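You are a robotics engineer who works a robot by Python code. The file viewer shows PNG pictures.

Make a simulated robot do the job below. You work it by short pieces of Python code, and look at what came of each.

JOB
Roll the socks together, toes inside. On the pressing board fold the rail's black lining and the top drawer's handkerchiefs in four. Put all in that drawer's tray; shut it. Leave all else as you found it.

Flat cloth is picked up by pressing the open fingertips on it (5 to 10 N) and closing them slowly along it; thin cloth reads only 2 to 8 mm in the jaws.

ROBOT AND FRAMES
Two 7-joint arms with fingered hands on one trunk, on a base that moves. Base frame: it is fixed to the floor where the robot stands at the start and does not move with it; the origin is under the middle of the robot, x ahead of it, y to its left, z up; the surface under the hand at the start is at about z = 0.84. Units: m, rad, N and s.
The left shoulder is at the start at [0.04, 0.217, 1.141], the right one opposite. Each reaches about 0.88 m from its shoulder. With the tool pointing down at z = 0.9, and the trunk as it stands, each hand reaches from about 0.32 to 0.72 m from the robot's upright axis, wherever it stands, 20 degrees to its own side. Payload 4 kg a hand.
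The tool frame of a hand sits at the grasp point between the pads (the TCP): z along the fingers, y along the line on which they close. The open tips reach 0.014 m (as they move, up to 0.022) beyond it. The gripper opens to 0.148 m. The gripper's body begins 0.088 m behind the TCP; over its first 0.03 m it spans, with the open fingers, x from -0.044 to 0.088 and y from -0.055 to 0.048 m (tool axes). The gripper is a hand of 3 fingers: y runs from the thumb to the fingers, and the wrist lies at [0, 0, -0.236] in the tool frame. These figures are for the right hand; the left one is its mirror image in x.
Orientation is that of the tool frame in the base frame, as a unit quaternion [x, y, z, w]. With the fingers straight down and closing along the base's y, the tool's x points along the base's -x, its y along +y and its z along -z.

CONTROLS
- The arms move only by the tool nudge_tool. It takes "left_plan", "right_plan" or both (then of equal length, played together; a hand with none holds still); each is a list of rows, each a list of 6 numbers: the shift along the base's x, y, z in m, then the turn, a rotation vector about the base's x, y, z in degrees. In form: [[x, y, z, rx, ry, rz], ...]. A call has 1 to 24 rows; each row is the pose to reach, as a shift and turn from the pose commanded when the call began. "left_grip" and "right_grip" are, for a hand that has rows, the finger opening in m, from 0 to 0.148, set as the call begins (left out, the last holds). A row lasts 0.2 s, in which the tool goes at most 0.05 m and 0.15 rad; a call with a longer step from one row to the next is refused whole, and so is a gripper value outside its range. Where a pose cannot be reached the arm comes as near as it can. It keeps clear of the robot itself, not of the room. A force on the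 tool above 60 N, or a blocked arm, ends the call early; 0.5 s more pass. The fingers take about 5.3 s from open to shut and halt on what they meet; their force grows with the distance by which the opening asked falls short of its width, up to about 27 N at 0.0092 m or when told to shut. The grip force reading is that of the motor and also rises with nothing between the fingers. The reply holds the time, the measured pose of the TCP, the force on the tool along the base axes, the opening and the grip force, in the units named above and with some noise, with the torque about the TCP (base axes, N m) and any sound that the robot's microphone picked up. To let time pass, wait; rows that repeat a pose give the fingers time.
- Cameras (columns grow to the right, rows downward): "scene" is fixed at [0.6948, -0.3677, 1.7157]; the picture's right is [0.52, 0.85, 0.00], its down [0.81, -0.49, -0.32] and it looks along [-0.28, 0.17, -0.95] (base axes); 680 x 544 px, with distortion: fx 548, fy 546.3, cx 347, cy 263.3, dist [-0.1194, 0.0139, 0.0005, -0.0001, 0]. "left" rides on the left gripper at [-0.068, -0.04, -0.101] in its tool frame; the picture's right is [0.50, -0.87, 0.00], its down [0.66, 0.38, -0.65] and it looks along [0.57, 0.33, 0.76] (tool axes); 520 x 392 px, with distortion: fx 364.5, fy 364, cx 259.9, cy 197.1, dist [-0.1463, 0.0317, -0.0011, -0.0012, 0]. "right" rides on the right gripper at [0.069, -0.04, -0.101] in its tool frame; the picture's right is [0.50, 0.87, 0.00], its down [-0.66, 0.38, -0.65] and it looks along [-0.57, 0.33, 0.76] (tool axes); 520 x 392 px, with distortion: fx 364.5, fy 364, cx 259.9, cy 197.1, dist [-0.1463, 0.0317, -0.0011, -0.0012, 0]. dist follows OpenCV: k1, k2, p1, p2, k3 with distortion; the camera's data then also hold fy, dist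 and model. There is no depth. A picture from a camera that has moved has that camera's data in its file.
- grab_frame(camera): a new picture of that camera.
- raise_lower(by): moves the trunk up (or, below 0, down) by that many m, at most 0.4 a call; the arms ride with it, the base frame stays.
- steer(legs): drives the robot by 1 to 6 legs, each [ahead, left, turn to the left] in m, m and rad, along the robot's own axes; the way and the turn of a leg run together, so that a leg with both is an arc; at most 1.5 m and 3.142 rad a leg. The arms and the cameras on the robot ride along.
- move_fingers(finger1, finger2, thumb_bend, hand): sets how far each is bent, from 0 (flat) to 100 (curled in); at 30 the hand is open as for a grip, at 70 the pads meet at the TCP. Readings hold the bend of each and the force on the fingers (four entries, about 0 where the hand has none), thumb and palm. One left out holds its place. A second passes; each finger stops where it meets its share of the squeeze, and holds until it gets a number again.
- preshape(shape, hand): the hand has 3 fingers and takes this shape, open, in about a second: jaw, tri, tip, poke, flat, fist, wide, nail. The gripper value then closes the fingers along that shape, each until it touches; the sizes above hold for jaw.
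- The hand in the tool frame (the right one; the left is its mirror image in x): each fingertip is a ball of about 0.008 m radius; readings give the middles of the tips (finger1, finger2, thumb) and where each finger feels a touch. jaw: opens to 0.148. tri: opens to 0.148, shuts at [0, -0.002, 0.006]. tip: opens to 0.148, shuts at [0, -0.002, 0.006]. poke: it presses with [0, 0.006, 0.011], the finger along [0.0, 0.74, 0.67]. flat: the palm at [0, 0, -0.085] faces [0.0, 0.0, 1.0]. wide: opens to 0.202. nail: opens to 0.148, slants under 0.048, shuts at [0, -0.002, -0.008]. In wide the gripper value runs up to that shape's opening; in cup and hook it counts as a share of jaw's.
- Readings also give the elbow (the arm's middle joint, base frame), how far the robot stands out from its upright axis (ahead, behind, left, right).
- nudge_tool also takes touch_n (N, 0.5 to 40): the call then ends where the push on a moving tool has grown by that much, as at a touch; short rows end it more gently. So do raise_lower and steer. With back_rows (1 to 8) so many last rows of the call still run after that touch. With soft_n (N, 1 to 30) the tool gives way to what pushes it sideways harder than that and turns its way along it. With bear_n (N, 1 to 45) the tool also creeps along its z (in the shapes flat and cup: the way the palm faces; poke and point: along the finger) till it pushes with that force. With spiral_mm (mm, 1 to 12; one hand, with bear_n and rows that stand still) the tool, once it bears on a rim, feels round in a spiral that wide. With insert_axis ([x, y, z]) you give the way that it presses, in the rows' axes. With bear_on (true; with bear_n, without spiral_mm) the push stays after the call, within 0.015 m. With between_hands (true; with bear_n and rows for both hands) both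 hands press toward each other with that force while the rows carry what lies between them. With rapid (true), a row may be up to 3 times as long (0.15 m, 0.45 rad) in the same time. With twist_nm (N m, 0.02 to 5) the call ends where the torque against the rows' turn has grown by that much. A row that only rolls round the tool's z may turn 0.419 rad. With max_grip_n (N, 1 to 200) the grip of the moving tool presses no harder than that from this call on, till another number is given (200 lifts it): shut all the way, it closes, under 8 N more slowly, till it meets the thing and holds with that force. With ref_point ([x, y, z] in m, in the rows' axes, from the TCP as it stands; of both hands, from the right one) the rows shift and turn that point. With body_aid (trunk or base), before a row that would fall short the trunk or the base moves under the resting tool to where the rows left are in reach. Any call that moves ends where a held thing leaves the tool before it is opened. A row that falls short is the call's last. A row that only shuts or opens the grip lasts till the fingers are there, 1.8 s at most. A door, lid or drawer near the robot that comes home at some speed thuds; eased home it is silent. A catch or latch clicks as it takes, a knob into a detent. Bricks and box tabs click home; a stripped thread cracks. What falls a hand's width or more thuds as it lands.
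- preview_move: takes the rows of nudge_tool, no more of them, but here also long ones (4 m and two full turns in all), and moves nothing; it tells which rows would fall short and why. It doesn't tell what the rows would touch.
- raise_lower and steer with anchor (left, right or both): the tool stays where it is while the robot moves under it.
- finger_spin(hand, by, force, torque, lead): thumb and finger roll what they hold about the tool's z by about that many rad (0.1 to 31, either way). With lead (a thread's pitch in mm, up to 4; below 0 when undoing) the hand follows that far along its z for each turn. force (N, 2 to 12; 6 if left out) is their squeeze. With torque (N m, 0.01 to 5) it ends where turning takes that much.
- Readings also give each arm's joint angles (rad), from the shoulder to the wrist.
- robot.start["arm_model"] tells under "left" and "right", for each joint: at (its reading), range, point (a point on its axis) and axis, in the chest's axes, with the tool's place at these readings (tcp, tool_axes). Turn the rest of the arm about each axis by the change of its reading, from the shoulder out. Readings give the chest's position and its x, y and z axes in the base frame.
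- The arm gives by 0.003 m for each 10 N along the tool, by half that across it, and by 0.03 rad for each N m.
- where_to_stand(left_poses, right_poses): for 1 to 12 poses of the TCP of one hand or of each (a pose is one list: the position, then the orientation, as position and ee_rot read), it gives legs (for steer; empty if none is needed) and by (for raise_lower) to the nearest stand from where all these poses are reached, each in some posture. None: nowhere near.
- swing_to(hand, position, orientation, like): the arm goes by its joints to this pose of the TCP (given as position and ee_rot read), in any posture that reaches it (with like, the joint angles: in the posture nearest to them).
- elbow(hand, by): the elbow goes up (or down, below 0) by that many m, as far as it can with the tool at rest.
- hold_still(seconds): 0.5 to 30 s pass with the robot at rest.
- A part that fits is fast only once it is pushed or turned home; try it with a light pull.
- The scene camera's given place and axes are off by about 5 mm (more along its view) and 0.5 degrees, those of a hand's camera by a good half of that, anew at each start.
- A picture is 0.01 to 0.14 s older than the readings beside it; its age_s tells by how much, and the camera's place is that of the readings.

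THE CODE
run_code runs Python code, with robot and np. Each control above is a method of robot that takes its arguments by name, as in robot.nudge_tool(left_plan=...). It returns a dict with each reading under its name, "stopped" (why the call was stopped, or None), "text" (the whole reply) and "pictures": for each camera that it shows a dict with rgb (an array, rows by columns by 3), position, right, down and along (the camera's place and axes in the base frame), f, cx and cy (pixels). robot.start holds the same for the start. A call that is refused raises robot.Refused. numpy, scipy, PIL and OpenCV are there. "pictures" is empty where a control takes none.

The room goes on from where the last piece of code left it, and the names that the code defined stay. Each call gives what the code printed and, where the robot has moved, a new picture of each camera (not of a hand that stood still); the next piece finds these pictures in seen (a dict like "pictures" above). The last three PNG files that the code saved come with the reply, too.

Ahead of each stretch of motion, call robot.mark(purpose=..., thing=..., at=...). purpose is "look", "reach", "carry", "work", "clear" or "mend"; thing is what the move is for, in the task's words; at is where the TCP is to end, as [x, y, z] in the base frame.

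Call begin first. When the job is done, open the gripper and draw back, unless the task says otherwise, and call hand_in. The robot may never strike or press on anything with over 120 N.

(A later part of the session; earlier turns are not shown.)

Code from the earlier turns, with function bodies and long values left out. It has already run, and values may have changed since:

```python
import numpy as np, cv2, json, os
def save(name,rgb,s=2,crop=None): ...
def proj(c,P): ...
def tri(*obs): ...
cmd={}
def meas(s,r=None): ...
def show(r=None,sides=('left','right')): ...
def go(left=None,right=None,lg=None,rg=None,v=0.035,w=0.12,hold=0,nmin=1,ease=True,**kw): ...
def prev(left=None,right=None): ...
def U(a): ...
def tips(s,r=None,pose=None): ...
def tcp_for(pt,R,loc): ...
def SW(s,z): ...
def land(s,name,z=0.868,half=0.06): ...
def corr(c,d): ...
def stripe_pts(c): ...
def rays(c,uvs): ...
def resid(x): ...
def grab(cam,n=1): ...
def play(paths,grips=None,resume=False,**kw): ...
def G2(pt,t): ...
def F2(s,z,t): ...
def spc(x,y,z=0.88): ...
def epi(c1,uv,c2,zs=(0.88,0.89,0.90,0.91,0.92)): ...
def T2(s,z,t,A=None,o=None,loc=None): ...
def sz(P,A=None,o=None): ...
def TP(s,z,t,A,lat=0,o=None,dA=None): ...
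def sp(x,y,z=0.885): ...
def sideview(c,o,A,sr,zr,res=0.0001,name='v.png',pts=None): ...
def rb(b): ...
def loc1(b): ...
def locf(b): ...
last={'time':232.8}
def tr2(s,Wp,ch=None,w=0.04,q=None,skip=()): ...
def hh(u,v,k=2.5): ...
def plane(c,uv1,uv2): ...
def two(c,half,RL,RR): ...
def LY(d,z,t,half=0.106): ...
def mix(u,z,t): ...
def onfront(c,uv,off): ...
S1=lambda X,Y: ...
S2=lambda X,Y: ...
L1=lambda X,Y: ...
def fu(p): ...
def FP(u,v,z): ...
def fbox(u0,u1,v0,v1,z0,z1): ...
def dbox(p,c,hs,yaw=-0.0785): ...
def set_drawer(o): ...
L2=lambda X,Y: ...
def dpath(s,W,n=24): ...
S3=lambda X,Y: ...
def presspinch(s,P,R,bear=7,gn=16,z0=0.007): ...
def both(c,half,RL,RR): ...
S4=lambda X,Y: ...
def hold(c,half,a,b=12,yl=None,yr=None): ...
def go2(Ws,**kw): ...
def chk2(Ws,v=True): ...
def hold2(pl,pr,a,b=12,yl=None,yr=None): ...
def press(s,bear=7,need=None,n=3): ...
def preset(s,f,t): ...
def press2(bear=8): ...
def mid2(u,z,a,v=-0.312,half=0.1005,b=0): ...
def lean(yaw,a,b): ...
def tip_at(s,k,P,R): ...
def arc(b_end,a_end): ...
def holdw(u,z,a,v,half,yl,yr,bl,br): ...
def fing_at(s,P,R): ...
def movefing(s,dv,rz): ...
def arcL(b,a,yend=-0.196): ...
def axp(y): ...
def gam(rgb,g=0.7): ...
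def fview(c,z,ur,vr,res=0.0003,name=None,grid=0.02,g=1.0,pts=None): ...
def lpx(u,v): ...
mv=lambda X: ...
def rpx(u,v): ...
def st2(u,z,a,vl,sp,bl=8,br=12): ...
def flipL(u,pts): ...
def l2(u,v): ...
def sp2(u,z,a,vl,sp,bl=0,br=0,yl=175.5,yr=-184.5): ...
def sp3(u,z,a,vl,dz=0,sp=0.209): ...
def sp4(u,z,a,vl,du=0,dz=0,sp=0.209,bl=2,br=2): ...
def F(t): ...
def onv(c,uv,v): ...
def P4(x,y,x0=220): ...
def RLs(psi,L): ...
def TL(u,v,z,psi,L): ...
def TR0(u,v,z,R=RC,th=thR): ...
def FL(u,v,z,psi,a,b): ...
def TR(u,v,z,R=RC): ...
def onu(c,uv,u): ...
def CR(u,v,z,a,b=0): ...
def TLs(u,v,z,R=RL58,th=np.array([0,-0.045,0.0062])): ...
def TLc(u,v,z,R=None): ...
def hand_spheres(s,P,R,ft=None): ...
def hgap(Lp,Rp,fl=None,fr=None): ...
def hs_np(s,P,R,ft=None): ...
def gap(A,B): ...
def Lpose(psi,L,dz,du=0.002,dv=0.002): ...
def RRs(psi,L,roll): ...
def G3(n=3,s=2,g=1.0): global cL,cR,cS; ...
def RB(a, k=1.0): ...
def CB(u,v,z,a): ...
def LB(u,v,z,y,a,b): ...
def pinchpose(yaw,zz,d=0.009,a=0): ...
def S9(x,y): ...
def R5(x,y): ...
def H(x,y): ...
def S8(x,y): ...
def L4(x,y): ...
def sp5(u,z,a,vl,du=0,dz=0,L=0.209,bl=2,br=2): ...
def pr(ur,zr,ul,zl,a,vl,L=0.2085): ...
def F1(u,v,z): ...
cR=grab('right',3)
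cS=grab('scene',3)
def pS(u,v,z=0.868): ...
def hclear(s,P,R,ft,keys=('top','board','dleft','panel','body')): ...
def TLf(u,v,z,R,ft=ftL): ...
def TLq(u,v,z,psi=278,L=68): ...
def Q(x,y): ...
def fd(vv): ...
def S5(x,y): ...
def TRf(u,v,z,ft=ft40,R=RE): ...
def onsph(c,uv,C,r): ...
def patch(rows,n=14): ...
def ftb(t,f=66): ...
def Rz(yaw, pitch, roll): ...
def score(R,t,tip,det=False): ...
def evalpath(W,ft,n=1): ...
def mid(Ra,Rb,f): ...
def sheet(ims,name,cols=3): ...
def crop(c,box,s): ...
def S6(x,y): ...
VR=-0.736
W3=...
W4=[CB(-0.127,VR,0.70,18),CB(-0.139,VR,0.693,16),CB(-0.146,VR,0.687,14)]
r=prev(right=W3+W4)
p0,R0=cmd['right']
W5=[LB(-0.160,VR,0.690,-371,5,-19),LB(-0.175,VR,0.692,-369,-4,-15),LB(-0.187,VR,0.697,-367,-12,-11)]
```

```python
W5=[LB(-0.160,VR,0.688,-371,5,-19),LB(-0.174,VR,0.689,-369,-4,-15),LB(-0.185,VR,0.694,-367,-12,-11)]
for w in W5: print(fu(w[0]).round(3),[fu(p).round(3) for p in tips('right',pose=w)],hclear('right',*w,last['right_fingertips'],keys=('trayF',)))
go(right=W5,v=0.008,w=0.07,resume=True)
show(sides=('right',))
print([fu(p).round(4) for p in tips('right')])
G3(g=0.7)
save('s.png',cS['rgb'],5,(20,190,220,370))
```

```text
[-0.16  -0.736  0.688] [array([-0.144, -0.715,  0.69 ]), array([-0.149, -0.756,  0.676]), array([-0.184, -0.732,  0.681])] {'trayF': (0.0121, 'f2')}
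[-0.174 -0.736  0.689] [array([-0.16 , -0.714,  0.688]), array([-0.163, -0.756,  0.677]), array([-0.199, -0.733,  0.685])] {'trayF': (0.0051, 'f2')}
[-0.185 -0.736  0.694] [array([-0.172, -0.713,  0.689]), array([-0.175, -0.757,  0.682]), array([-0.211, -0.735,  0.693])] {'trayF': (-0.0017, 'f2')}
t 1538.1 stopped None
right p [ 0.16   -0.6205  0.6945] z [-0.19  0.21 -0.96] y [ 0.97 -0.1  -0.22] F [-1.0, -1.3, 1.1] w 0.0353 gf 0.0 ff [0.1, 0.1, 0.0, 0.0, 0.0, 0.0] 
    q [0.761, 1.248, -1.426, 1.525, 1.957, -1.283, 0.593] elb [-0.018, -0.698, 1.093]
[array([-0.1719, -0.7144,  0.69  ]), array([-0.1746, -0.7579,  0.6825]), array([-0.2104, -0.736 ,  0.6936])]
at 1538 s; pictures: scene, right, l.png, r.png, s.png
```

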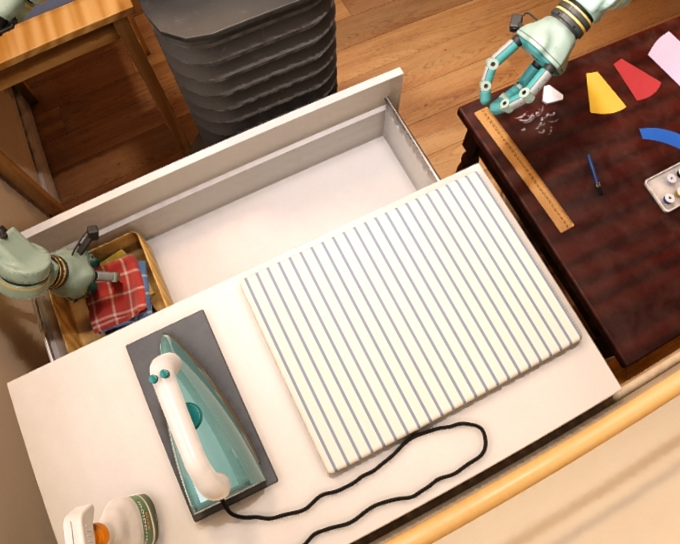

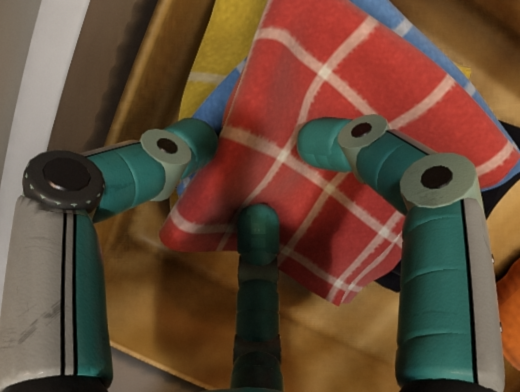

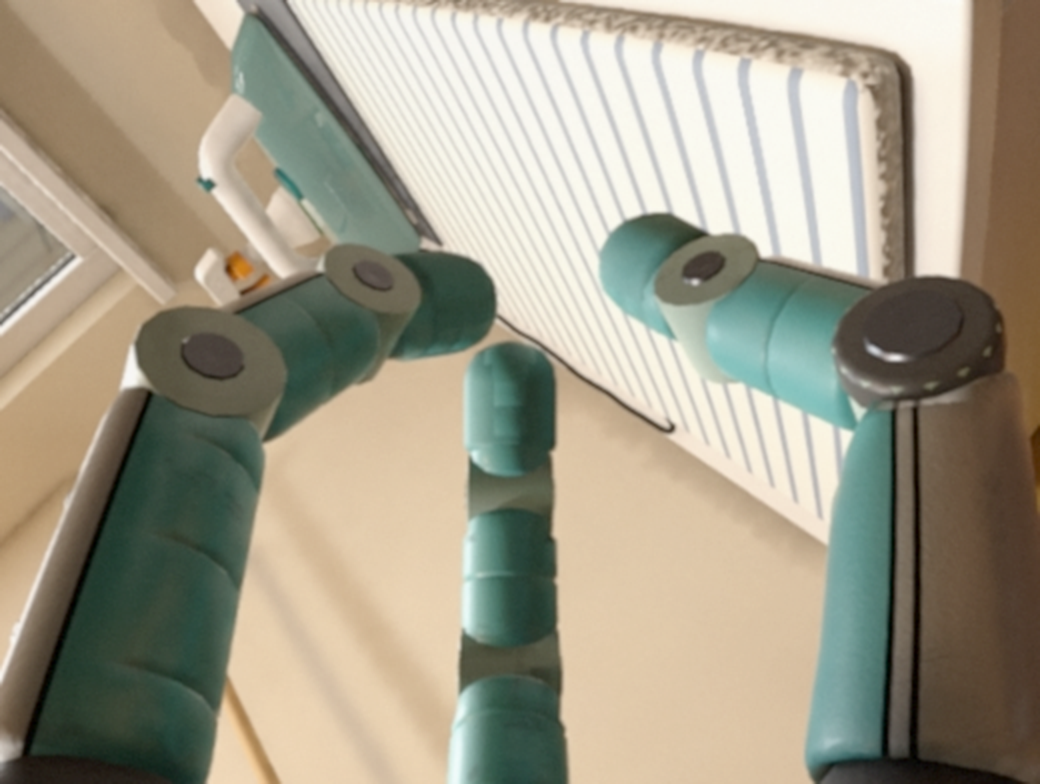

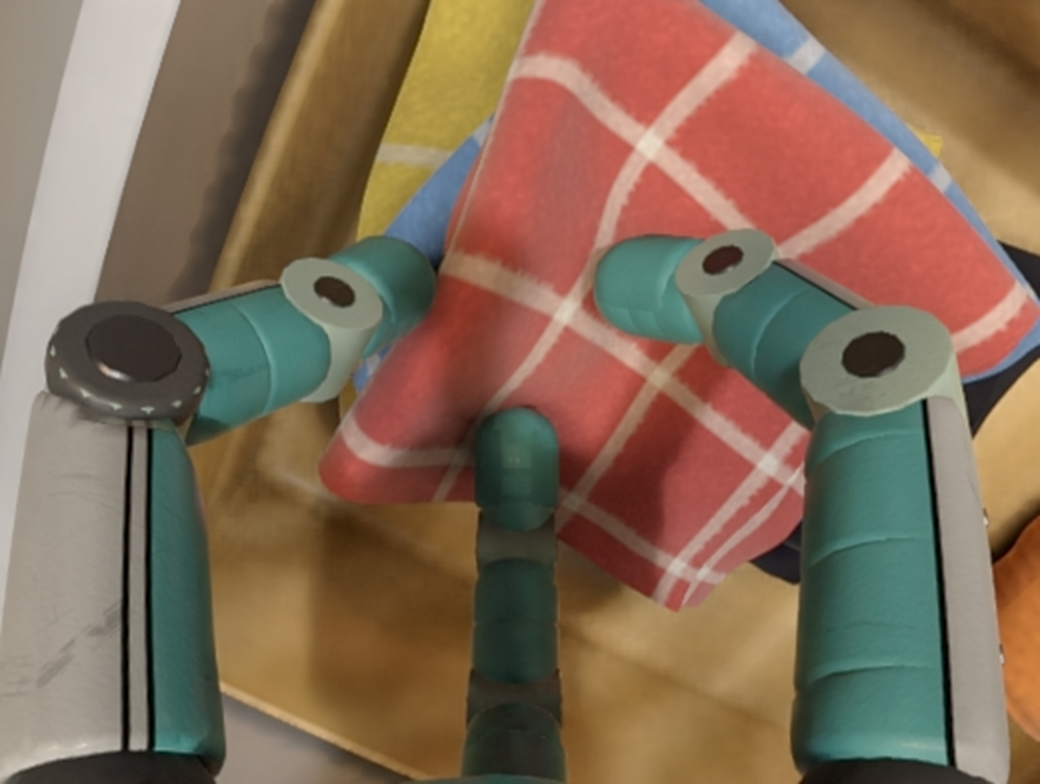

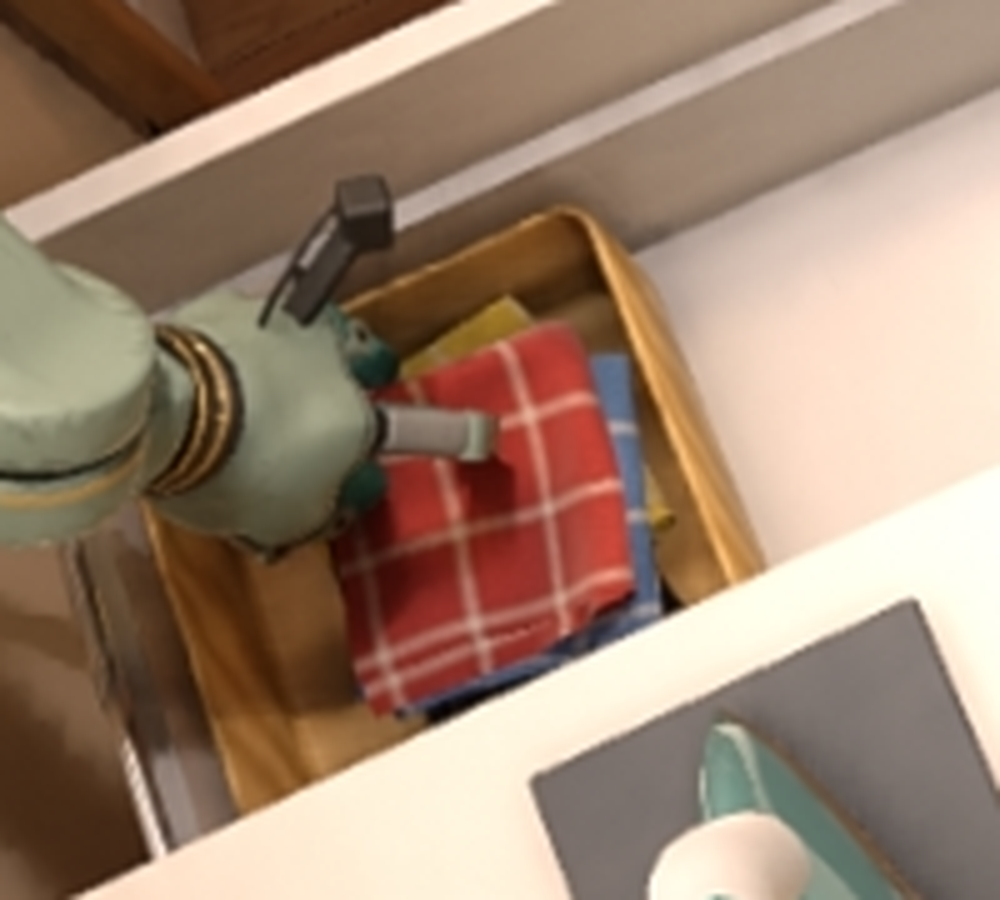

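```python
W6=[LB(-0.188,VR+0.015,0.697,-367,-12,-9),LB(-0.191,VR+0.032,0.705,-367,-13,-7),LB(-0.192,VR+0.04,0.725,-367,-12,-5),LB(-0.185,VR+0.045,0.765,-367,-8,-4),LB(-0.15,VR+0.06,0.84,-367,2,-4)]
for w in W6: print(fu(w[0]).round(3),[fu(p).round(3) for p in tips('right',pose=w)],hclear('right',*w,last['right_fingertips'],keys=('trayF','panel','dfront','top')))
r=prev(right=W6); assert 'every row' in r['text']
robot.mark(purpose='clear',thing='red handkerchief',at=list(map(float,W6[-1][0])))
go(right=W6[:2],v=0.008,w=0.05,resume=True)
show(sides=('right',))
G3(g=0.7)
save('s.png',cS['rgb'],5,(20,190,220,370))
```

```text
[-0.188 -0.721  0.697] [array([-0.175, -0.698,  0.692]), array([-0.178, -0.742,  0.686]), array([-0.214, -0.72 ,  0.696])] {'trayF': (-0.0027, 'f2'), 'panel': (0.0218, 'f2'), 'dfront': (0.0113, 'f2'), 'top': (0.0973, 'body')}
[-0.191 -0.704  0.705] [array([-0.179, -0.681,  0.699]), array([-0.181, -0.725,  0.694]), array([-0.217, -0.703,  0.704])] {'trayF': (0.0018, 'f2'), 'panel': (0.0197, 'f2'), 'dfront': (0.0095, 'f2'), 'top': (0.0995, 'body')}
[-0.192 -0.696  0.725] [array([-0.18 , -0.674,  0.718]), array([-0.182, -0.718,  0.715]), array([-0.218, -0.695,  0.724])] {'trayF': (0.0149, 'f2'), 'panel': (0.0178, 'f2'), 'dfront': (0.0127, 'f2'), 'top': (0.107, 'body')}
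[-0.185 -0.691  0.765] [array([-0.172, -0.669,  0.759]), array([-0.174, -0.713,  0.756]), array([-0.21 , -0.69 ,  0.762])] {'trayF': (0.0516, 'f2'), 'panel': (0.0216, 'f2'), 'dfront': (0.0441, 'f2'), 'top': (0.1161, 'body')}
[-0.15  -0.676  0.84 ] [array([-0.136, -0.654,  0.836]), array([-0.138, -0.698,  0.834]), array([-0.175, -0.675,  0.833])] {'trayF': (0.1307, 'f2'), 'panel': (0.0669, 'f2'), 'dfront': (0.1208, 'f2'), 'top': (0.1093, 'f0')}
every row is in reach
right fingertips at the last pose, as now bent (base frame): [[0.215, -0.542, 0.836], [0.21, -0.586, 0.833], [0.175, -0.559, 0.834]]
t 1539.7 stopped None
right p [ 0.1555 -0.5879  0.7053] z [-0.21  0.14 -0.97] y [ 0.97 -0.11 -0.23] F [-1.5, -1.0, 0.1] w 0.0353 gf 0.1 ff [0.0, 0.0, 0.0, 0.2, 0.0, 0.0] 
    q [0.798, 1.241, -1.456, 1.695, 1.836, -1.344, 0.848] elb [-0.013, -0.698, 1.095]
at 1540 s; pictures: scene, right, l.png, r.png, s.png
```

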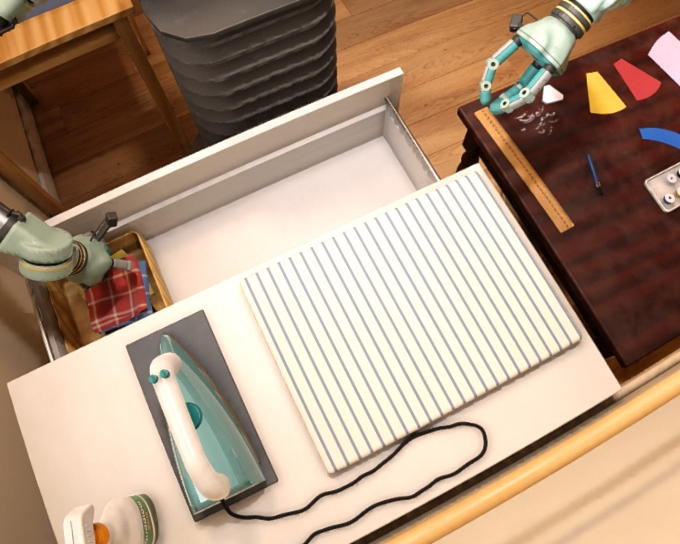

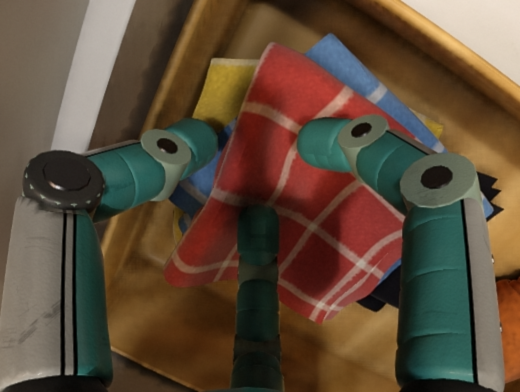

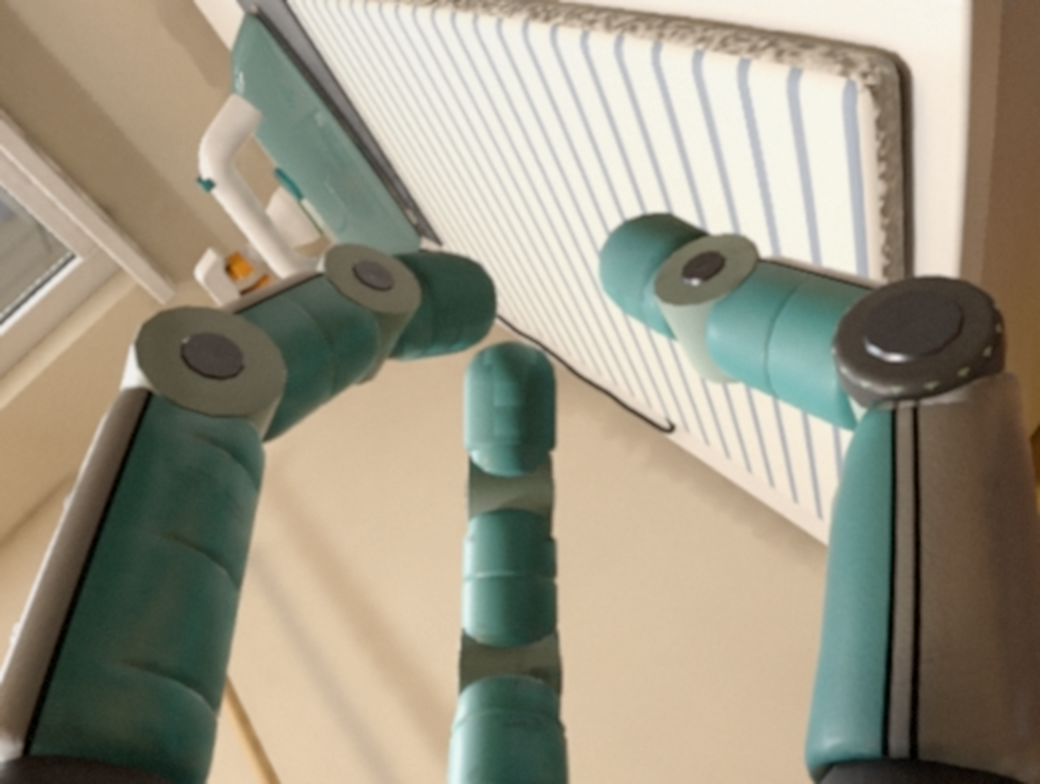

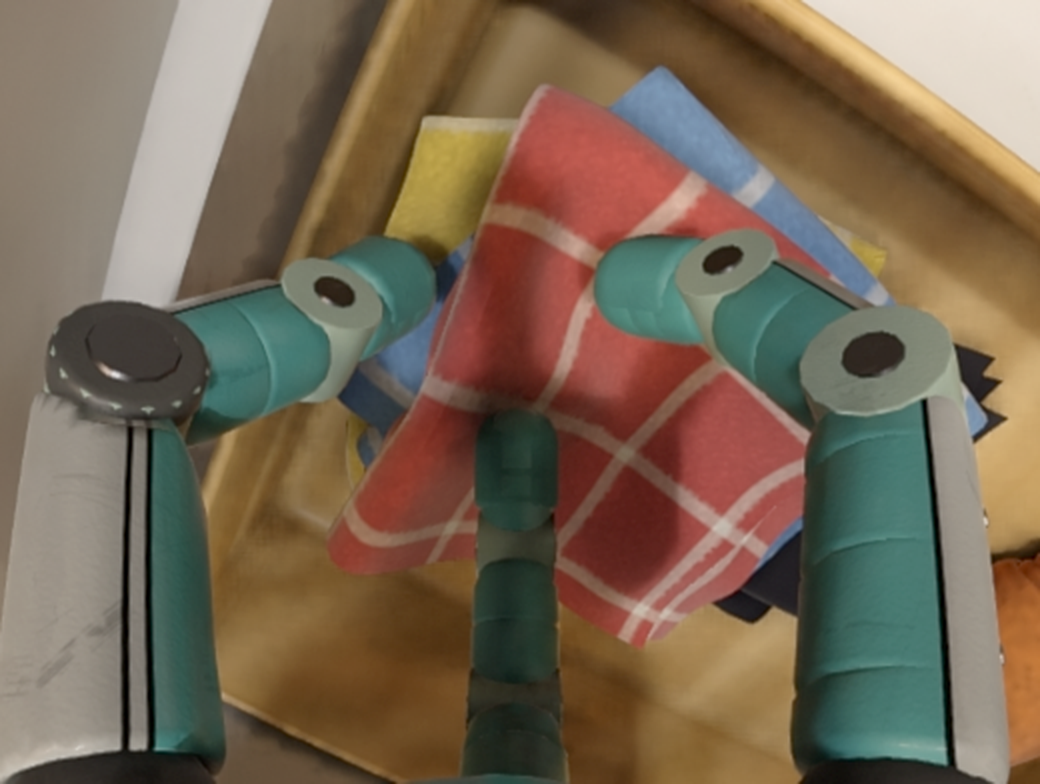

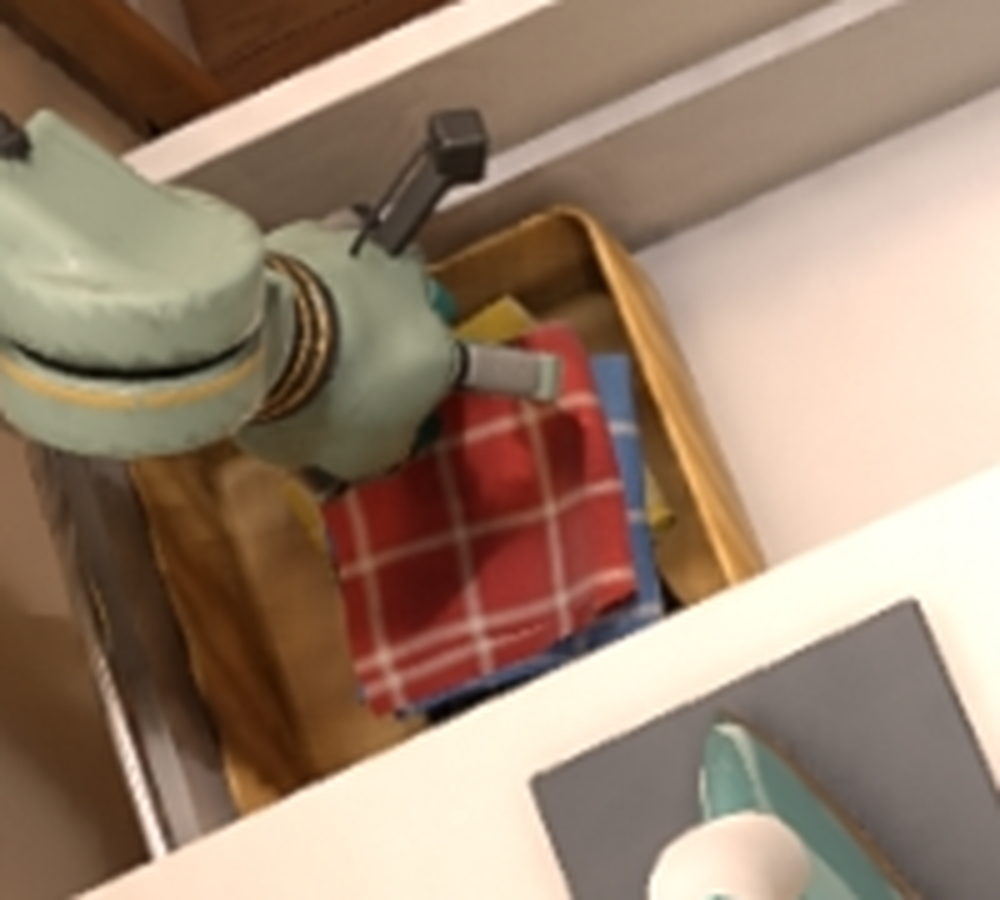

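```python
cRa=cR
go(right=W6[2:4],v=0.02,w=0.08,resume=True)
show(sides=('right',))
G3(n=4,g=0.7)
save('s.png',cS['rgb'],5,(20,190,220,370))
save('r.png',gam(cR['rgb'],0.7),4,(130,40,420,300))
```

```text
t 1541.4 stopped None
right p [ 0.1631 -0.5753  0.7654] z [-0.14  0.08 -0.99] y [ 0.98 -0.12 -0.15] F [-1.3, -1.6, 0.5] w 0.0353 gf 0.1 ff [0.2, 0.0, 0.0, 0.0, 0.0, 0.0] 
    q [0.881, 1.335, -1.428, 1.937, 1.777, -1.435, 1.066] elb [-0.031, -0.708, 1.125]
at 1541 s; pictures: scene, right, l.png, s.png, r.png
```

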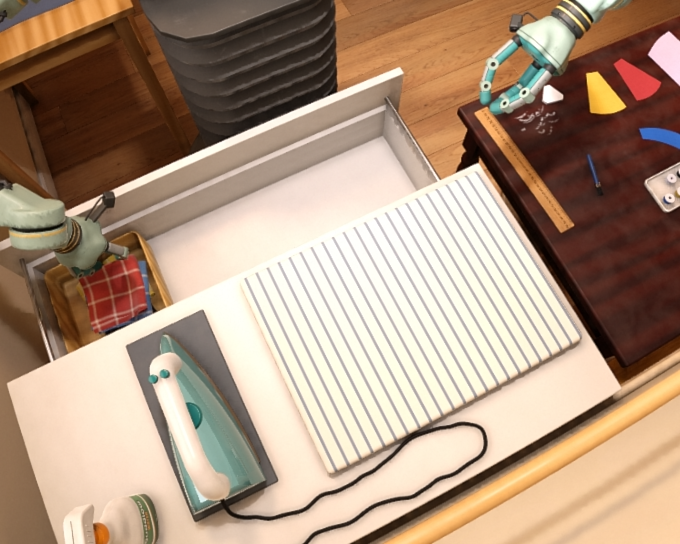

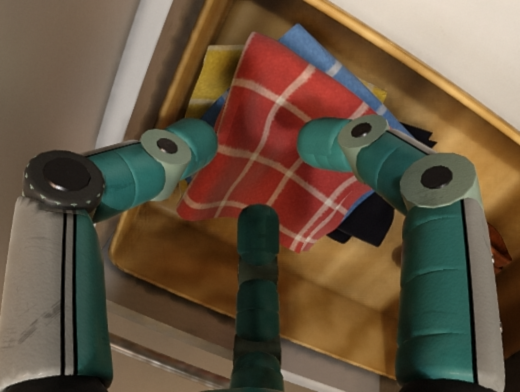

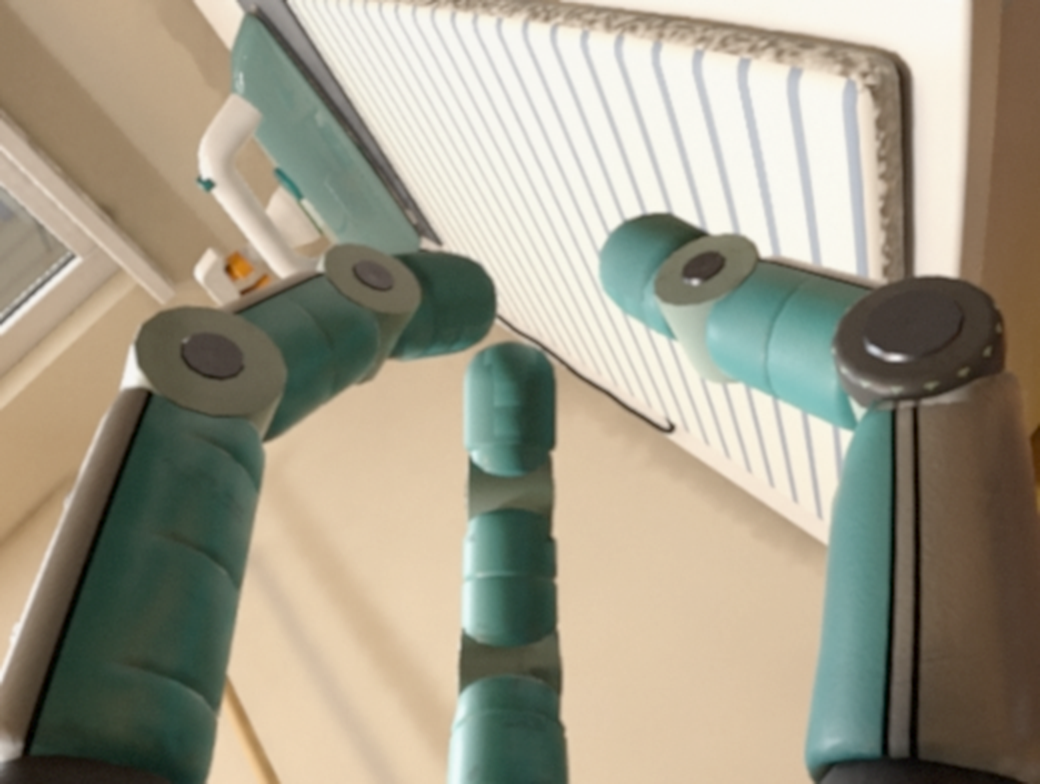

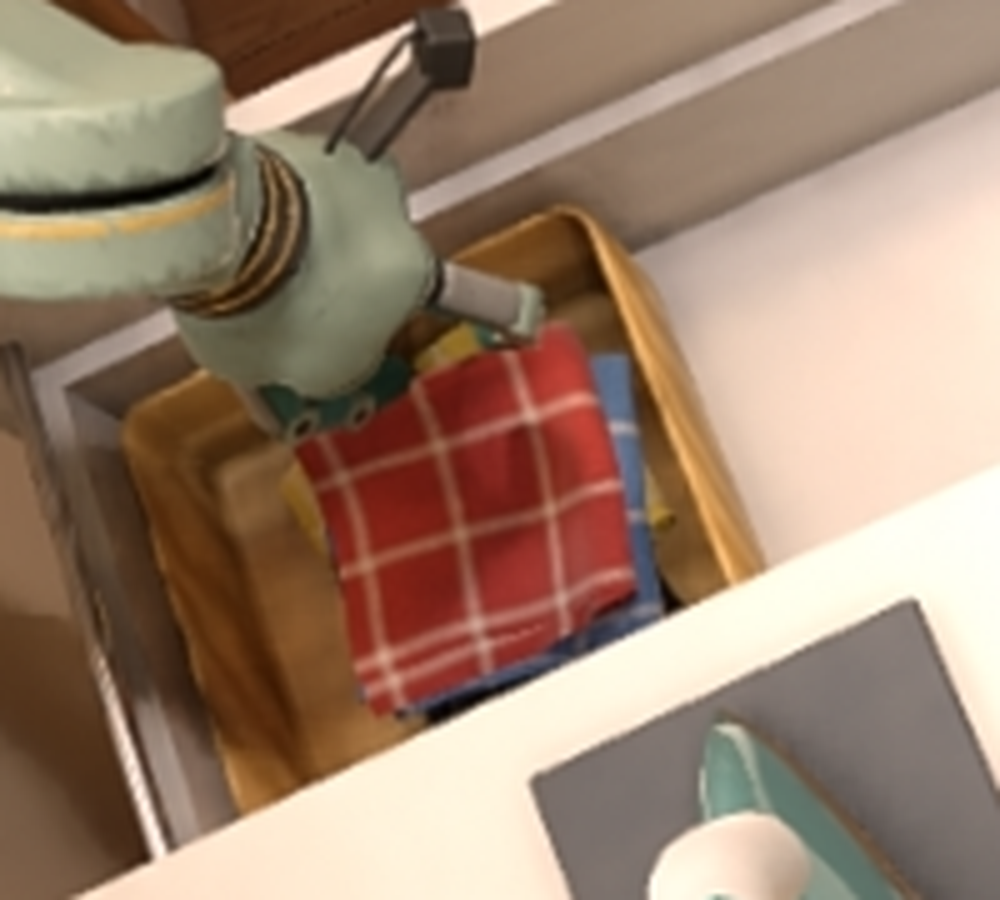

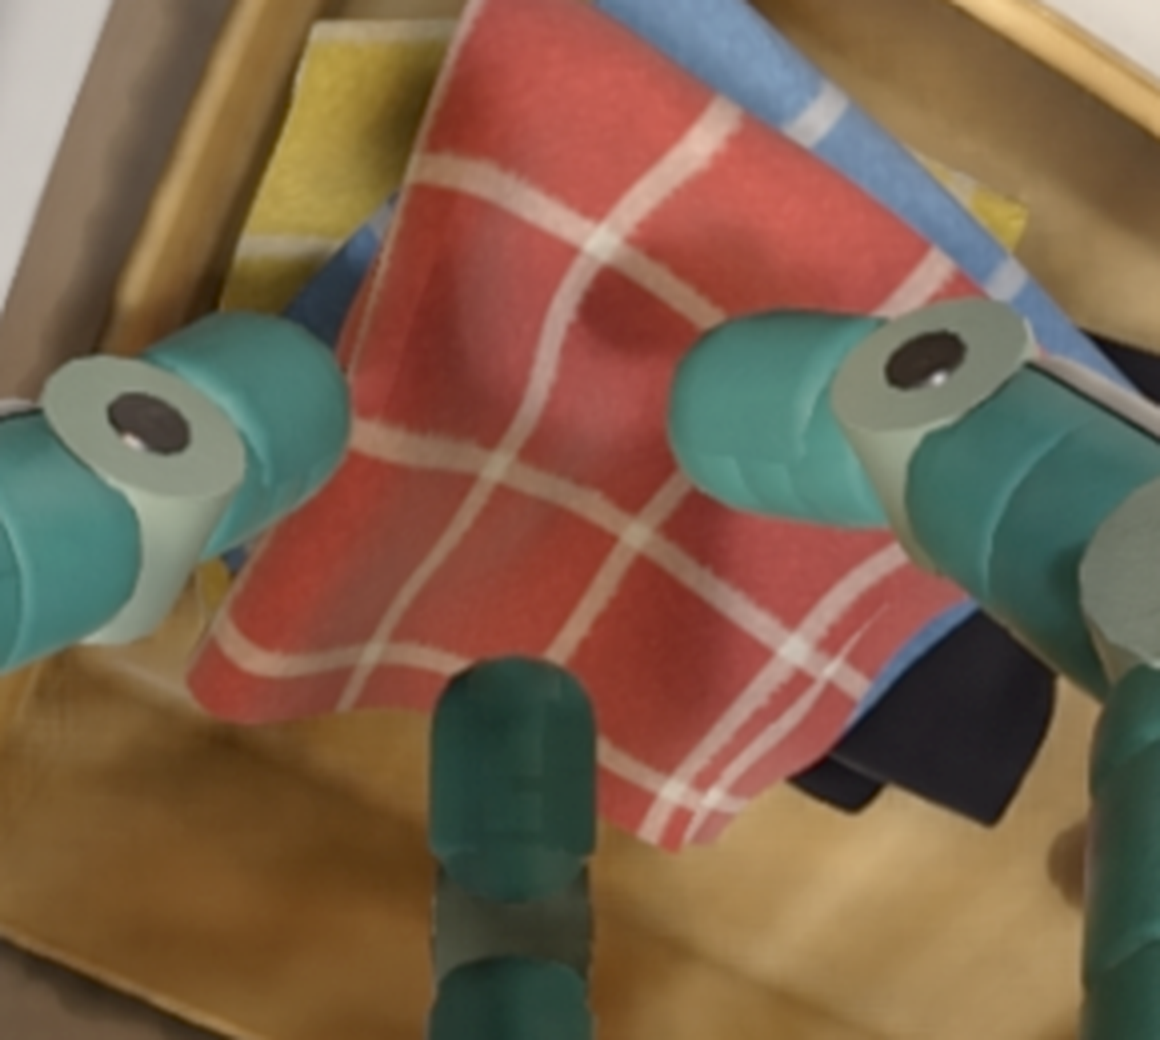

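```python
def R4(x,y): return (130+x/4-0.375,40+y/4-0.375)
cRb=cR
X={'L1':((530,413),(598,243)),'M1':((440,447),(497,468)),'R1':((342,480),(375,655)),'M2':((460,535),(638,535)),'M3':((478,628),(793,652)),'R3':((382,660),(672,795)),'Mf':((415,385),(355,432)),'Lf':((506,345),(415,172)),'Rf':((322,440),(222,628))}
for k,(a,b) in X.items():
    p,e=tri((cS,S6(*a)),(cR,R4(*b))); print(k,fu(p).round(4),e)
print(fu(cR['position']))
```

```text
L1 [-0.1798 -0.6922  0.6606] [0.001, 0.001]
M1 [-0.1771 -0.728   0.6737] [0.0012, 0.0012]
R1 [-0.1795 -0.7677  0.679 ] [0.0007, 0.0007]
M2 [-0.1467 -0.7377  0.6534] [0.0006, 0.0006]
M3 [-0.1079 -0.7456  0.6496] [0.0014, 0.0014]
R3 [-0.1111 -0.7845  0.6542] [0.0009, 0.0009]
Mf [-0.1996 -0.7251  0.6894] [0.0016, 0.0016]
Lf [-0.209  -0.6914  0.6695] [0.0029, 0.0029]
Rf [-0.2024 -0.7728  0.6792] [0.0041, 0.0041]
[-0.206  -0.626   0.8792]
at 1541 s; pictures: none, as the robot has not moved
```

```python
ft=last['right_fingertips']
def campose(P,R):
    pos=P+R.apply([0.069,-0.04,-0.101]); return pos,R.apply([-0.57,0.33,0.76])
for (u,v,z,y,a,b) in [(-0.14,-0.78,0.765,-265,0,-35),(-0.13,-0.775,0.765,-255,5,-32),(-0.12,-0.78,0.77,-240,8,-30),(-0.14,-0.77,0.76,-235,5,-35)]:
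    P,R=LB(u,v,z,y,a,b); c,d=campose(P,R); tgt=FP(-0.19,-0.785,0.665); dv=tgt-c
    print('cam',fu(c).round(3),'dir',fd(d),'off-axis %.0f'%np.degrees(np.arccos(dv@d/np.linalg.norm(dv)/np.linalg.norm(d))),'elev %.0f'%np.degrees(np.arctan2(-dv[2],abs(fd(dv)[1]))),hclear('right',P,R,ft,keys=('top','panel','dright','trayR','wall')))
    Wt=[LB(-0.16,-0.72,0.80,-330,0,-12),LB(-0.145,-0.76,0.785,-295,2,-25),(P,R)]
    tr2('right',Wt,w=0,skip=('board',))
```

```text
cam [-0.202 -0.88   0.819] dir [ 0.508  0.78  -0.382] off-axis 41 elev 58 {'top': (0.082, 'f1'), 'panel': (0.0369, 'cam'), 'dright': (-0.0036, 'f2'), 'trayR': (0.0309, 'f2'), 'wall': (0.055, 'body')}
[ 0.19 -0.61  0.8 ] err 0.000 0.0 q [ 0.86  1.45 -1.34  1.85  1.91 -1.25  0.09] elb [-0.06 -0.72  1.15] wr [ 0.18 -0.65  1.03]
       [('panel', 0.058), ('wall', 0.088), ('dfront', 0.098)]
[ 0.2  -0.65  0.78] err 0.000 0.0 q [ 0.76  1.41 -1.28  1.48  2.34 -1.22 -1.06] elb [-0.06 -0.71  1.14] wr [ 0.18 -0.74  1.  ]
       [('dright', 0.041), ('panel', 0.048), ('wall', 0.072)]
[ 0.2  -0.67  0.76] err 0.000 0.0 q [ 0.68  1.28 -1.19  1.1   2.64 -1.5  -1.79] elb [-0.03 -0.7   1.1 ] wr [ 0.19 -0.8   0.96]
       [('dright', 0.003), ('wall', 0.017), ('panel', 0.04)]
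cam [-0.188 -0.879  0.814] dir [ 0.476  0.817 -0.341] off-axis 44 elev 58 {'top': (0.0821, 'f1'), 'panel': (0.0482, 'cam'), 'dright': (0.0046, 'f2'), 'trayR': (0.0365, 'f2'), 'wall': (0.0702, 'body')}
[ 0.19 -0.61  0.8 ] err 0.000 0.0 q [ 0.86  1.45 -1.34  1.85  1.91 -1.25  0.09] elb [-0.06 -0.72  1.15] wr [ 0.18 -0.65  1.03]
       [('panel', 0.058), ('wall', 0.088), ('dfront', 0.098)]
[ 0.2  -0.65  0.78] err 0.000 0.0 q [ 0.76  1.41 -1.28  1.48  2.34 -1.22 -1.06] elb [-0.06 -0.71  1.14] wr [ 0.18 -0.74  1.  ]
       [('dright', 0.041), ('panel', 0.048), ('wall', 0.072)]
[ 0.21 -0.66  0.76] err 0.000 0.0 q [ 0.64  1.32 -1.17  1.23  2.55 -1.31 -2.  ] elb [-0.04 -0.71  1.11] wr [ 0.18 -0.79  0.96]
       [('dright', 0.011), ('wall', 0.032), ('panel', 0.052)]
cam [-0.165 -0.892  0.816] dir [ 0.36   0.884 -0.317] off-axis 45 elev 55 {'top': (0.0799, 'body'), 'panel': (0.0722, 'cam'), 'dright': (0.0123, 'f2'), 'trayR': (0.0461, 'f2'), 'wall': (0.0723, 'body')}
[ 0.19 -0.61  0.8 ] err 0.000 0.0 q [ 0.86  1.45 -1.34  1.85  1.91 -1.25  0.09] elb [-0.06 -0.72  1.15] wr [ 0.18 -0.65  1.03]
       [('panel', 0.058), ('wall', 0.088), ('dfront', 0.098)]
[ 0.2  -0.65  0.78] err 0.000 0.0 q [ 0.76  1.41 -1.28  1.48  2.34 -1.22 -1.06] elb [-0.06 -0.71  1.14] wr [ 0.18 -0.74  1.  ]
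       [('dright', 0.041), ('panel', 0.048), ('wall', 0.072)]
[ 0.22 -0.67  0.77] err 0.000 0.0 q [ 0.62  1.34 -1.14  1.27  2.5  -1.23 -2.27] elb [-0.05 -0.71  1.11] wr [ 0.18 -0.78  0.97]
       [('dright', 0.019), ('wall', 0.034), ('trayR', 0.063)]
cam [-0.174 -0.888  0.797] dir [ 0.275  0.935 -0.248] off-axis 43 elev 52 {'top': (0.0923, 'body'), 'panel': (0.0583, 'f0'), 'dright': (0.0107, 'f2'), 'trayR': (0.0397, 'f2'), 'wall': (0.0652, 'body')}
[ 0.19 -0.61  0.8 ] err 0.000 0.0 q [ 0.86  1.45 -1.34  1.85  1.91 -1.25  0.09] elb [-0.06 -0.72  1.15] wr [ 0.18 -0.65  1.03]
       [('panel', 0.058), ('wall', 0.088), ('dfront', 0.098)]
[ 0.2  -0.65  0.78] err 0.000 0.0 q [ 0.76  1.41 -1.28  1.48  2.34 -1.22 -1.06] elb [-0.06 -0.71  1.14] wr [ 0.18 -0.74  1.  ]
       [('dright', 0.041), ('panel', 0.048), ('wall', 0.072)]
[ 0.2  -0.66  0.76] err 0.000 0.0 q [ 0.58  1.32 -1.13  1.21  2.62 -1.33 -2.4 ] elb [-0.05 -0.7   1.1 ] wr [ 0.17 -0.79  0.95]
       [('dright', 0.017), ('wall', 0.027), ('trayR', 0.054)]
at 1541 s; pictures: none, as the robot has not moved
```

```python
def fakecam(P,R):
    c=dict(cR); P0,R0=meas('right'); D=R*R0.inv()
    c['position']=P+D.apply(np.array(cR['position'])-P0)
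    for k in ('right','down','along'): c[k]=D.apply(np.array(cR[k]))
    return c
tg=[FP(-0.205,-0.785,0.665),FP(-0.17,-0.785,0.66),FP(-0.11,-0.80,0.65)]
out=[]
for y in range(-330,-229,15):
  for a in (-10,0,10):
    for b in (-35,-25,-15):
      R=lean(y,a,b)
      for u in (-0.17,-0.15,-0.13):
        for v in (-0.76,-0.78,-0.80,-0.82):
          for z in (0.78,0.80):
            P=FP(u,v,z); c=fakecam(P,R); px=proj(c,np.array(tg))
            if not ((px[:,0]>25)&(px[:,0]<495)&(px[:,1]>15)&(px[:,1]<110)).all(): continue
            hc=hclear('right',P,R,ft,keys=('top','panel','dright','wall'))
            m=min(hc['top'][0],hc['panel'][0],hc['dright'][0],hc['wall'][0]-0.04)
            if m<0.015: continue
            dv=fd(tg[0]-c['position']); out.append((np.degrees(np.arctan2(-dv[2],dv[1])),y,a,b,u,v,z,round(m,3),px.round(0).tolist()))
out.sort()
for o in out[:12]: print(o)
print()
for o in [o for o in out if o[1]<=-300][:8]: print(o)
```

```text
(np.float64(57.72435568542236), -240, 10, -15, -0.17, -0.82, 0.8, 0.026, [[342.0, 19.0], [289.0, 33.0], [202.0, 39.0]])
(np.float64(58.49573328079582), -240, 0, -15, -0.17, -0.82, 0.8, 0.023, [[305.0, 29.0], [255.0, 48.0], [169.0, 61.0]])
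(np.float64(58.49573328079582), -240, 0, -15, -0.15, -0.82, 0.8, 0.023, [[334.0, 17.0], [282.0, 35.0], [193.0, 48.0]])
(np.float64(58.88466768525817), -240, -10, -15, -0.17, -0.82, 0.8, 0.021, [[270.0, 42.0], [223.0, 64.0], [137.0, 85.0]])
(np.float64(58.88466768525817), -240, -10, -15, -0.15, -0.82, 0.8, 0.021, [[296.0, 28.0], [248.0, 50.0], [161.0, 70.0]])
(np.float64(60.989639737312594), -255, 0, -15, -0.17, -0.82, 0.8, 0.022, [[297.0, 18.0], [255.0, 48.0], [178.0, 81.0]])
(np.float64(61.65430637692334), -255, -10, -15, -0.15, -0.82, 0.8, 0.021, [[290.0, 18.0], [249.0, 52.0], [172.0, 92.0]])
(np.float64(62.81888891452278), -240, -10, -15, -0.17, -0.8, 0.8, 0.026, [[258.0, 17.0], [209.0, 41.0], [119.0, 64.0]])
(np.float64(65.68871797504455), -255, -10, -15, -0.17, -0.8, 0.8, 0.025, [[248.0, 18.0], [208.0, 54.0], [132.0, 96.0]])
at 1541 s; pictures: none, as the robot has not moved
```

```python
WK=[LB(-0.17,-0.72,0.795,-335,-2,-7),LB(-0.165,-0.78,0.803,-290,0,-12),LB(-0.165,-0.82,0.80,-243,-3,-15)]
for w in WK: print(hclear('right',*w,ft,keys=('top','panel','dright','wall')))
qk=tr2('right',WK,w=0,skip=('board',))
prev(right=WK)
for y in (-243,-275,-320):
    print('yaw',y)
    WP=[LB(-0.20,-0.78,0.87,y,10,-8),LB(-0.31,-0.72,0.87,y,28,0),LB(-0.315,-0.70,0.785,y,42,0),LB(-0.15,-0.70,0.775,y,48,0),LB(-0.003,-0.70,0.765,y,55,0)]
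    tr2('right',WP,w=0,q=qk,skip=('board','panel','dfront','dright','trayR','trayF','trayL','trayB','dfloor'))
```

```text
{'top': (0.1062, 'f1'), 'panel': (0.0412, 'f2'), 'dright': (0.0973, 'f1'), 'wall': (0.2189, 'body')}
{'top': (0.0972, 'f1'), 'panel': (0.0559, 'f0'), 'dright': (0.0381, 'f2'), 'wall': (0.1391, 'body')}
{'top': (0.116, 'body'), 'panel': (0.042, 'f0'), 'dright': (0.0221, 'f2'), 'wall': (0.0742, 'cam')}
[ 0.18 -0.6   0.8 ] err 0.000 0.0 q [ 0.88  1.43 -1.37  1.91  1.82 -1.33  0.32] elb [-0.06 -0.71  1.15] wr [ 0.18 -0.63  1.03]
       [('panel', 0.047), ('dfront', 0.087), ('wall', 0.089)]
[ 0.18 -0.66  0.8 ] err 0.000 0.0 q [ 0.84  1.49 -1.33  1.69  2.04 -1.26 -0.85] elb [-0.08 -0.72  1.16] wr [ 0.17 -0.71  1.03]
       [('dright', 0.059), ('panel', 0.062), ('wall', 0.085)]
[ 0.17 -0.7   0.8 ] err 0.000 0.0 q [ 0.82  1.45 -1.28  1.45  2.22 -1.39 -1.85] elb [-0.06 -0.72  1.15] wr [ 0.18 -0.77  1.03]
       [('dright', 0.03), ('panel', 0.049), ('wall', 0.051)]
every row is in reach
right fingertips at the last pose, as now bent (base frame): [[0.148, -0.702, 0.796], [0.187, -0.683, 0.8], [0.184, -0.725, 0.788]]
yaw -243
[ 0.14 -0.66  0.87] err 0.000 0.0 q [ 0.83  1.77 -1.31  2.02  1.88 -1.04 -1.61] elb [-0.15 -0.71  1.23] wr [ 0.1  -0.69  1.1 ]
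       [('wall', 0.083), ('top', 0.176), ('iron', 0.225)]
[ 0.04 -0.59  0.87] err 0.007 2.1 q [ 1.09  2.12 -1.98  2.49  0.69 -0.57 -1.11] elb [-0.27 -0.67  1.26] wr [-0.07 -0.6   1.07]
       [('wall', 0.121), ('top', 0.287), ('bench', 0.332)]
[ 0.03 -0.57  0.78] err 0.010 2.7 q [ 1.91  2.55 -2.55  2.34  0.97 -0.66 -1.91] elb [-0.38 -0.55  1.07] wr [-0.12 -0.58  0.97]
       [('bench', 0.21), ('wall', 0.214), ('top', 0.293)]
[ 0.2  -0.59  0.78] err 0.043 8.2 q [ 2.54  2.55 -2.55  2.13  1.36 -1.16 -2.02] elb [-0.26 -0.56  0.94] wr [ 0.01 -0.63  0.97]
       [('bench', 0.114), ('top', 0.143), ('wall', 0.173)]
[ 0.34 -0.6   0.76] err 0.107 15.0 q [ 2.95  2.55 -2.55  1.76  1.62 -1.35 -2.3 ] elb [-0.14 -0.57  0.9 ] wr [ 0.09 -0.71  0.96]
       [('top', 0.04), ('wall', 0.105), ('iron', 0.116)]
yaw -275
[ 0.14 -0.66  0.87] err 0.000 0.0 q [ 0.81  1.77 -1.29  2.02  1.88 -1.04 -1.05] elb [-0.15 -0.71  1.23] wr [ 0.1  -0.69  1.1 ]
       [('wall', 0.083), ('top', 0.167), ('iron', 0.214)]
[ 0.04 -0.59  0.87] err 0.007 2.1 q [ 1.08  2.12 -1.98  2.49  0.68 -0.56 -0.54] elb [-0.27 -0.67  1.26] wr [-0.07 -0.6   1.07]
       [('wall', 0.12), ('top', 0.284), ('bench', 0.308)]
[ 0.03 -0.57  0.78] err 0.010 2.7 q [ 1.91  2.55 -2.55  2.34  0.97 -0.66 -1.35] elb [-0.38 -0.55  1.07] wr [-0.12 -0.58  0.97]
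       [('bench', 0.21), ('wall', 0.217), ('top', 0.291)]
[ 0.2  -0.59  0.78] err 0.043 8.2 q [ 2.54  2.55 -2.55  2.13  1.36 -1.16 -1.46] elb [-0.26 -0.56  0.94] wr [ 0.01 -0.63  0.97]
       [('bench', 0.114), ('top', 0.142), ('wall', 0.173)]
[ 0.34 -0.6   0.76] err 0.107 15.0 q [ 2.95  2.55 -2.55  1.76  1.62 -1.35 -1.74] elb [-0.14 -0.57  0.9 ] wr [ 0.09 -0.71  0.96]
       [('top', 0.04), ('wall', 0.105), ('iron', 0.115)]
yaw -320
[ 0.14 -0.66  0.87] err 0.000 0.0 q [ 0.77  1.77 -1.26  2.02  1.88 -1.02 -0.27] elb [-0.15 -0.71  1.23] wr [ 0.1  -0.69  1.1 ]
       [('wall', 0.083), ('top', 0.161), ('iron', 0.223)]
[ 0.04 -0.59  0.87] err 0.007 2.1 q [ 1.07  2.11 -1.97  2.49  0.66 -0.56  0.27] elb [-0.27 -0.67  1.26] wr [-0.07 -0.6   1.07]
       [('wall', 0.12), ('top', 0.281), ('bench', 0.3)]
[ 0.03 -0.57  0.78] err 0.010 2.7 q [ 1.91  2.55 -2.55  2.34  0.97 -0.66 -0.56] elb [-0.38 -0.55  1.07] wr [-0.12 -0.58  0.97]
       [('bench', 0.21), ('wall', 0.217), ('top', 0.287)]
[ 0.2  -0.59  0.78] err 0.043 8.3 q [ 2.54  2.55 -2.55  2.13  1.36 -1.16 -0.67] elb [-0.26 -0.56  0.94] wr [ 0.01 -0.63  0.97]
       [('bench', 0.114), ('top', 0.141), ('wall', 0.173)]
[ 0.34 -0.6   0.76] err 0.107 15.0 q [ 2.95  2.55 -2.55  1.76  1.62 -1.35 -0.95] elb [-0.14 -0.57  0.9 ] wr [ 0.09 -0.71  0.96]
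       [('top', 0.038), ('wall', 0.105), ('iron', 0.118)]
at 1541 s; pictures: scene
```

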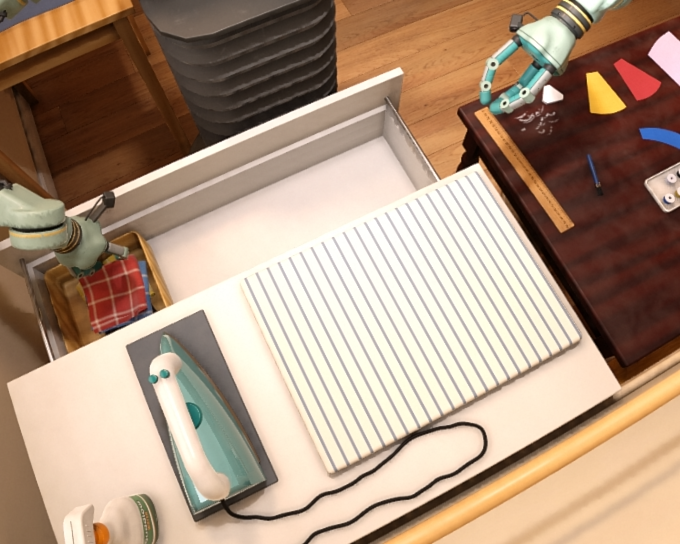

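```python
robot.mark(purpose='look',thing='red handkerchief',at=list(map(float,WK[-1][0])))
go(right=WK,v=0.03,w=0.13,resume=True)
show(sides=('right',))
G3(n=4,g=0.7)
save('s.png',cS['rgb'],5,(20,190,220,370))
save('l.png',gam(cR['rgb'],0.6),4,(100,0,400,150))
```

```text
t 1545.6 stopped None
right p [ 0.1731 -0.7055  0.8002] z [-0.03  0.27 -0.96] y [-0.45  0.86  0.25] F [-0.4, -1.1, 1.3] w 0.0353 gf 0.0 ff [0.0, 0.1, 0.0, 0.0, 0.1, 0.0] 
    q [0.771, 1.464, -1.229, 1.47, 2.218, -1.395, -1.841] elb [-0.068, -0.717, 1.153]
at 1546 s; pictures: scene, right, r.png, s.png, l.png
```

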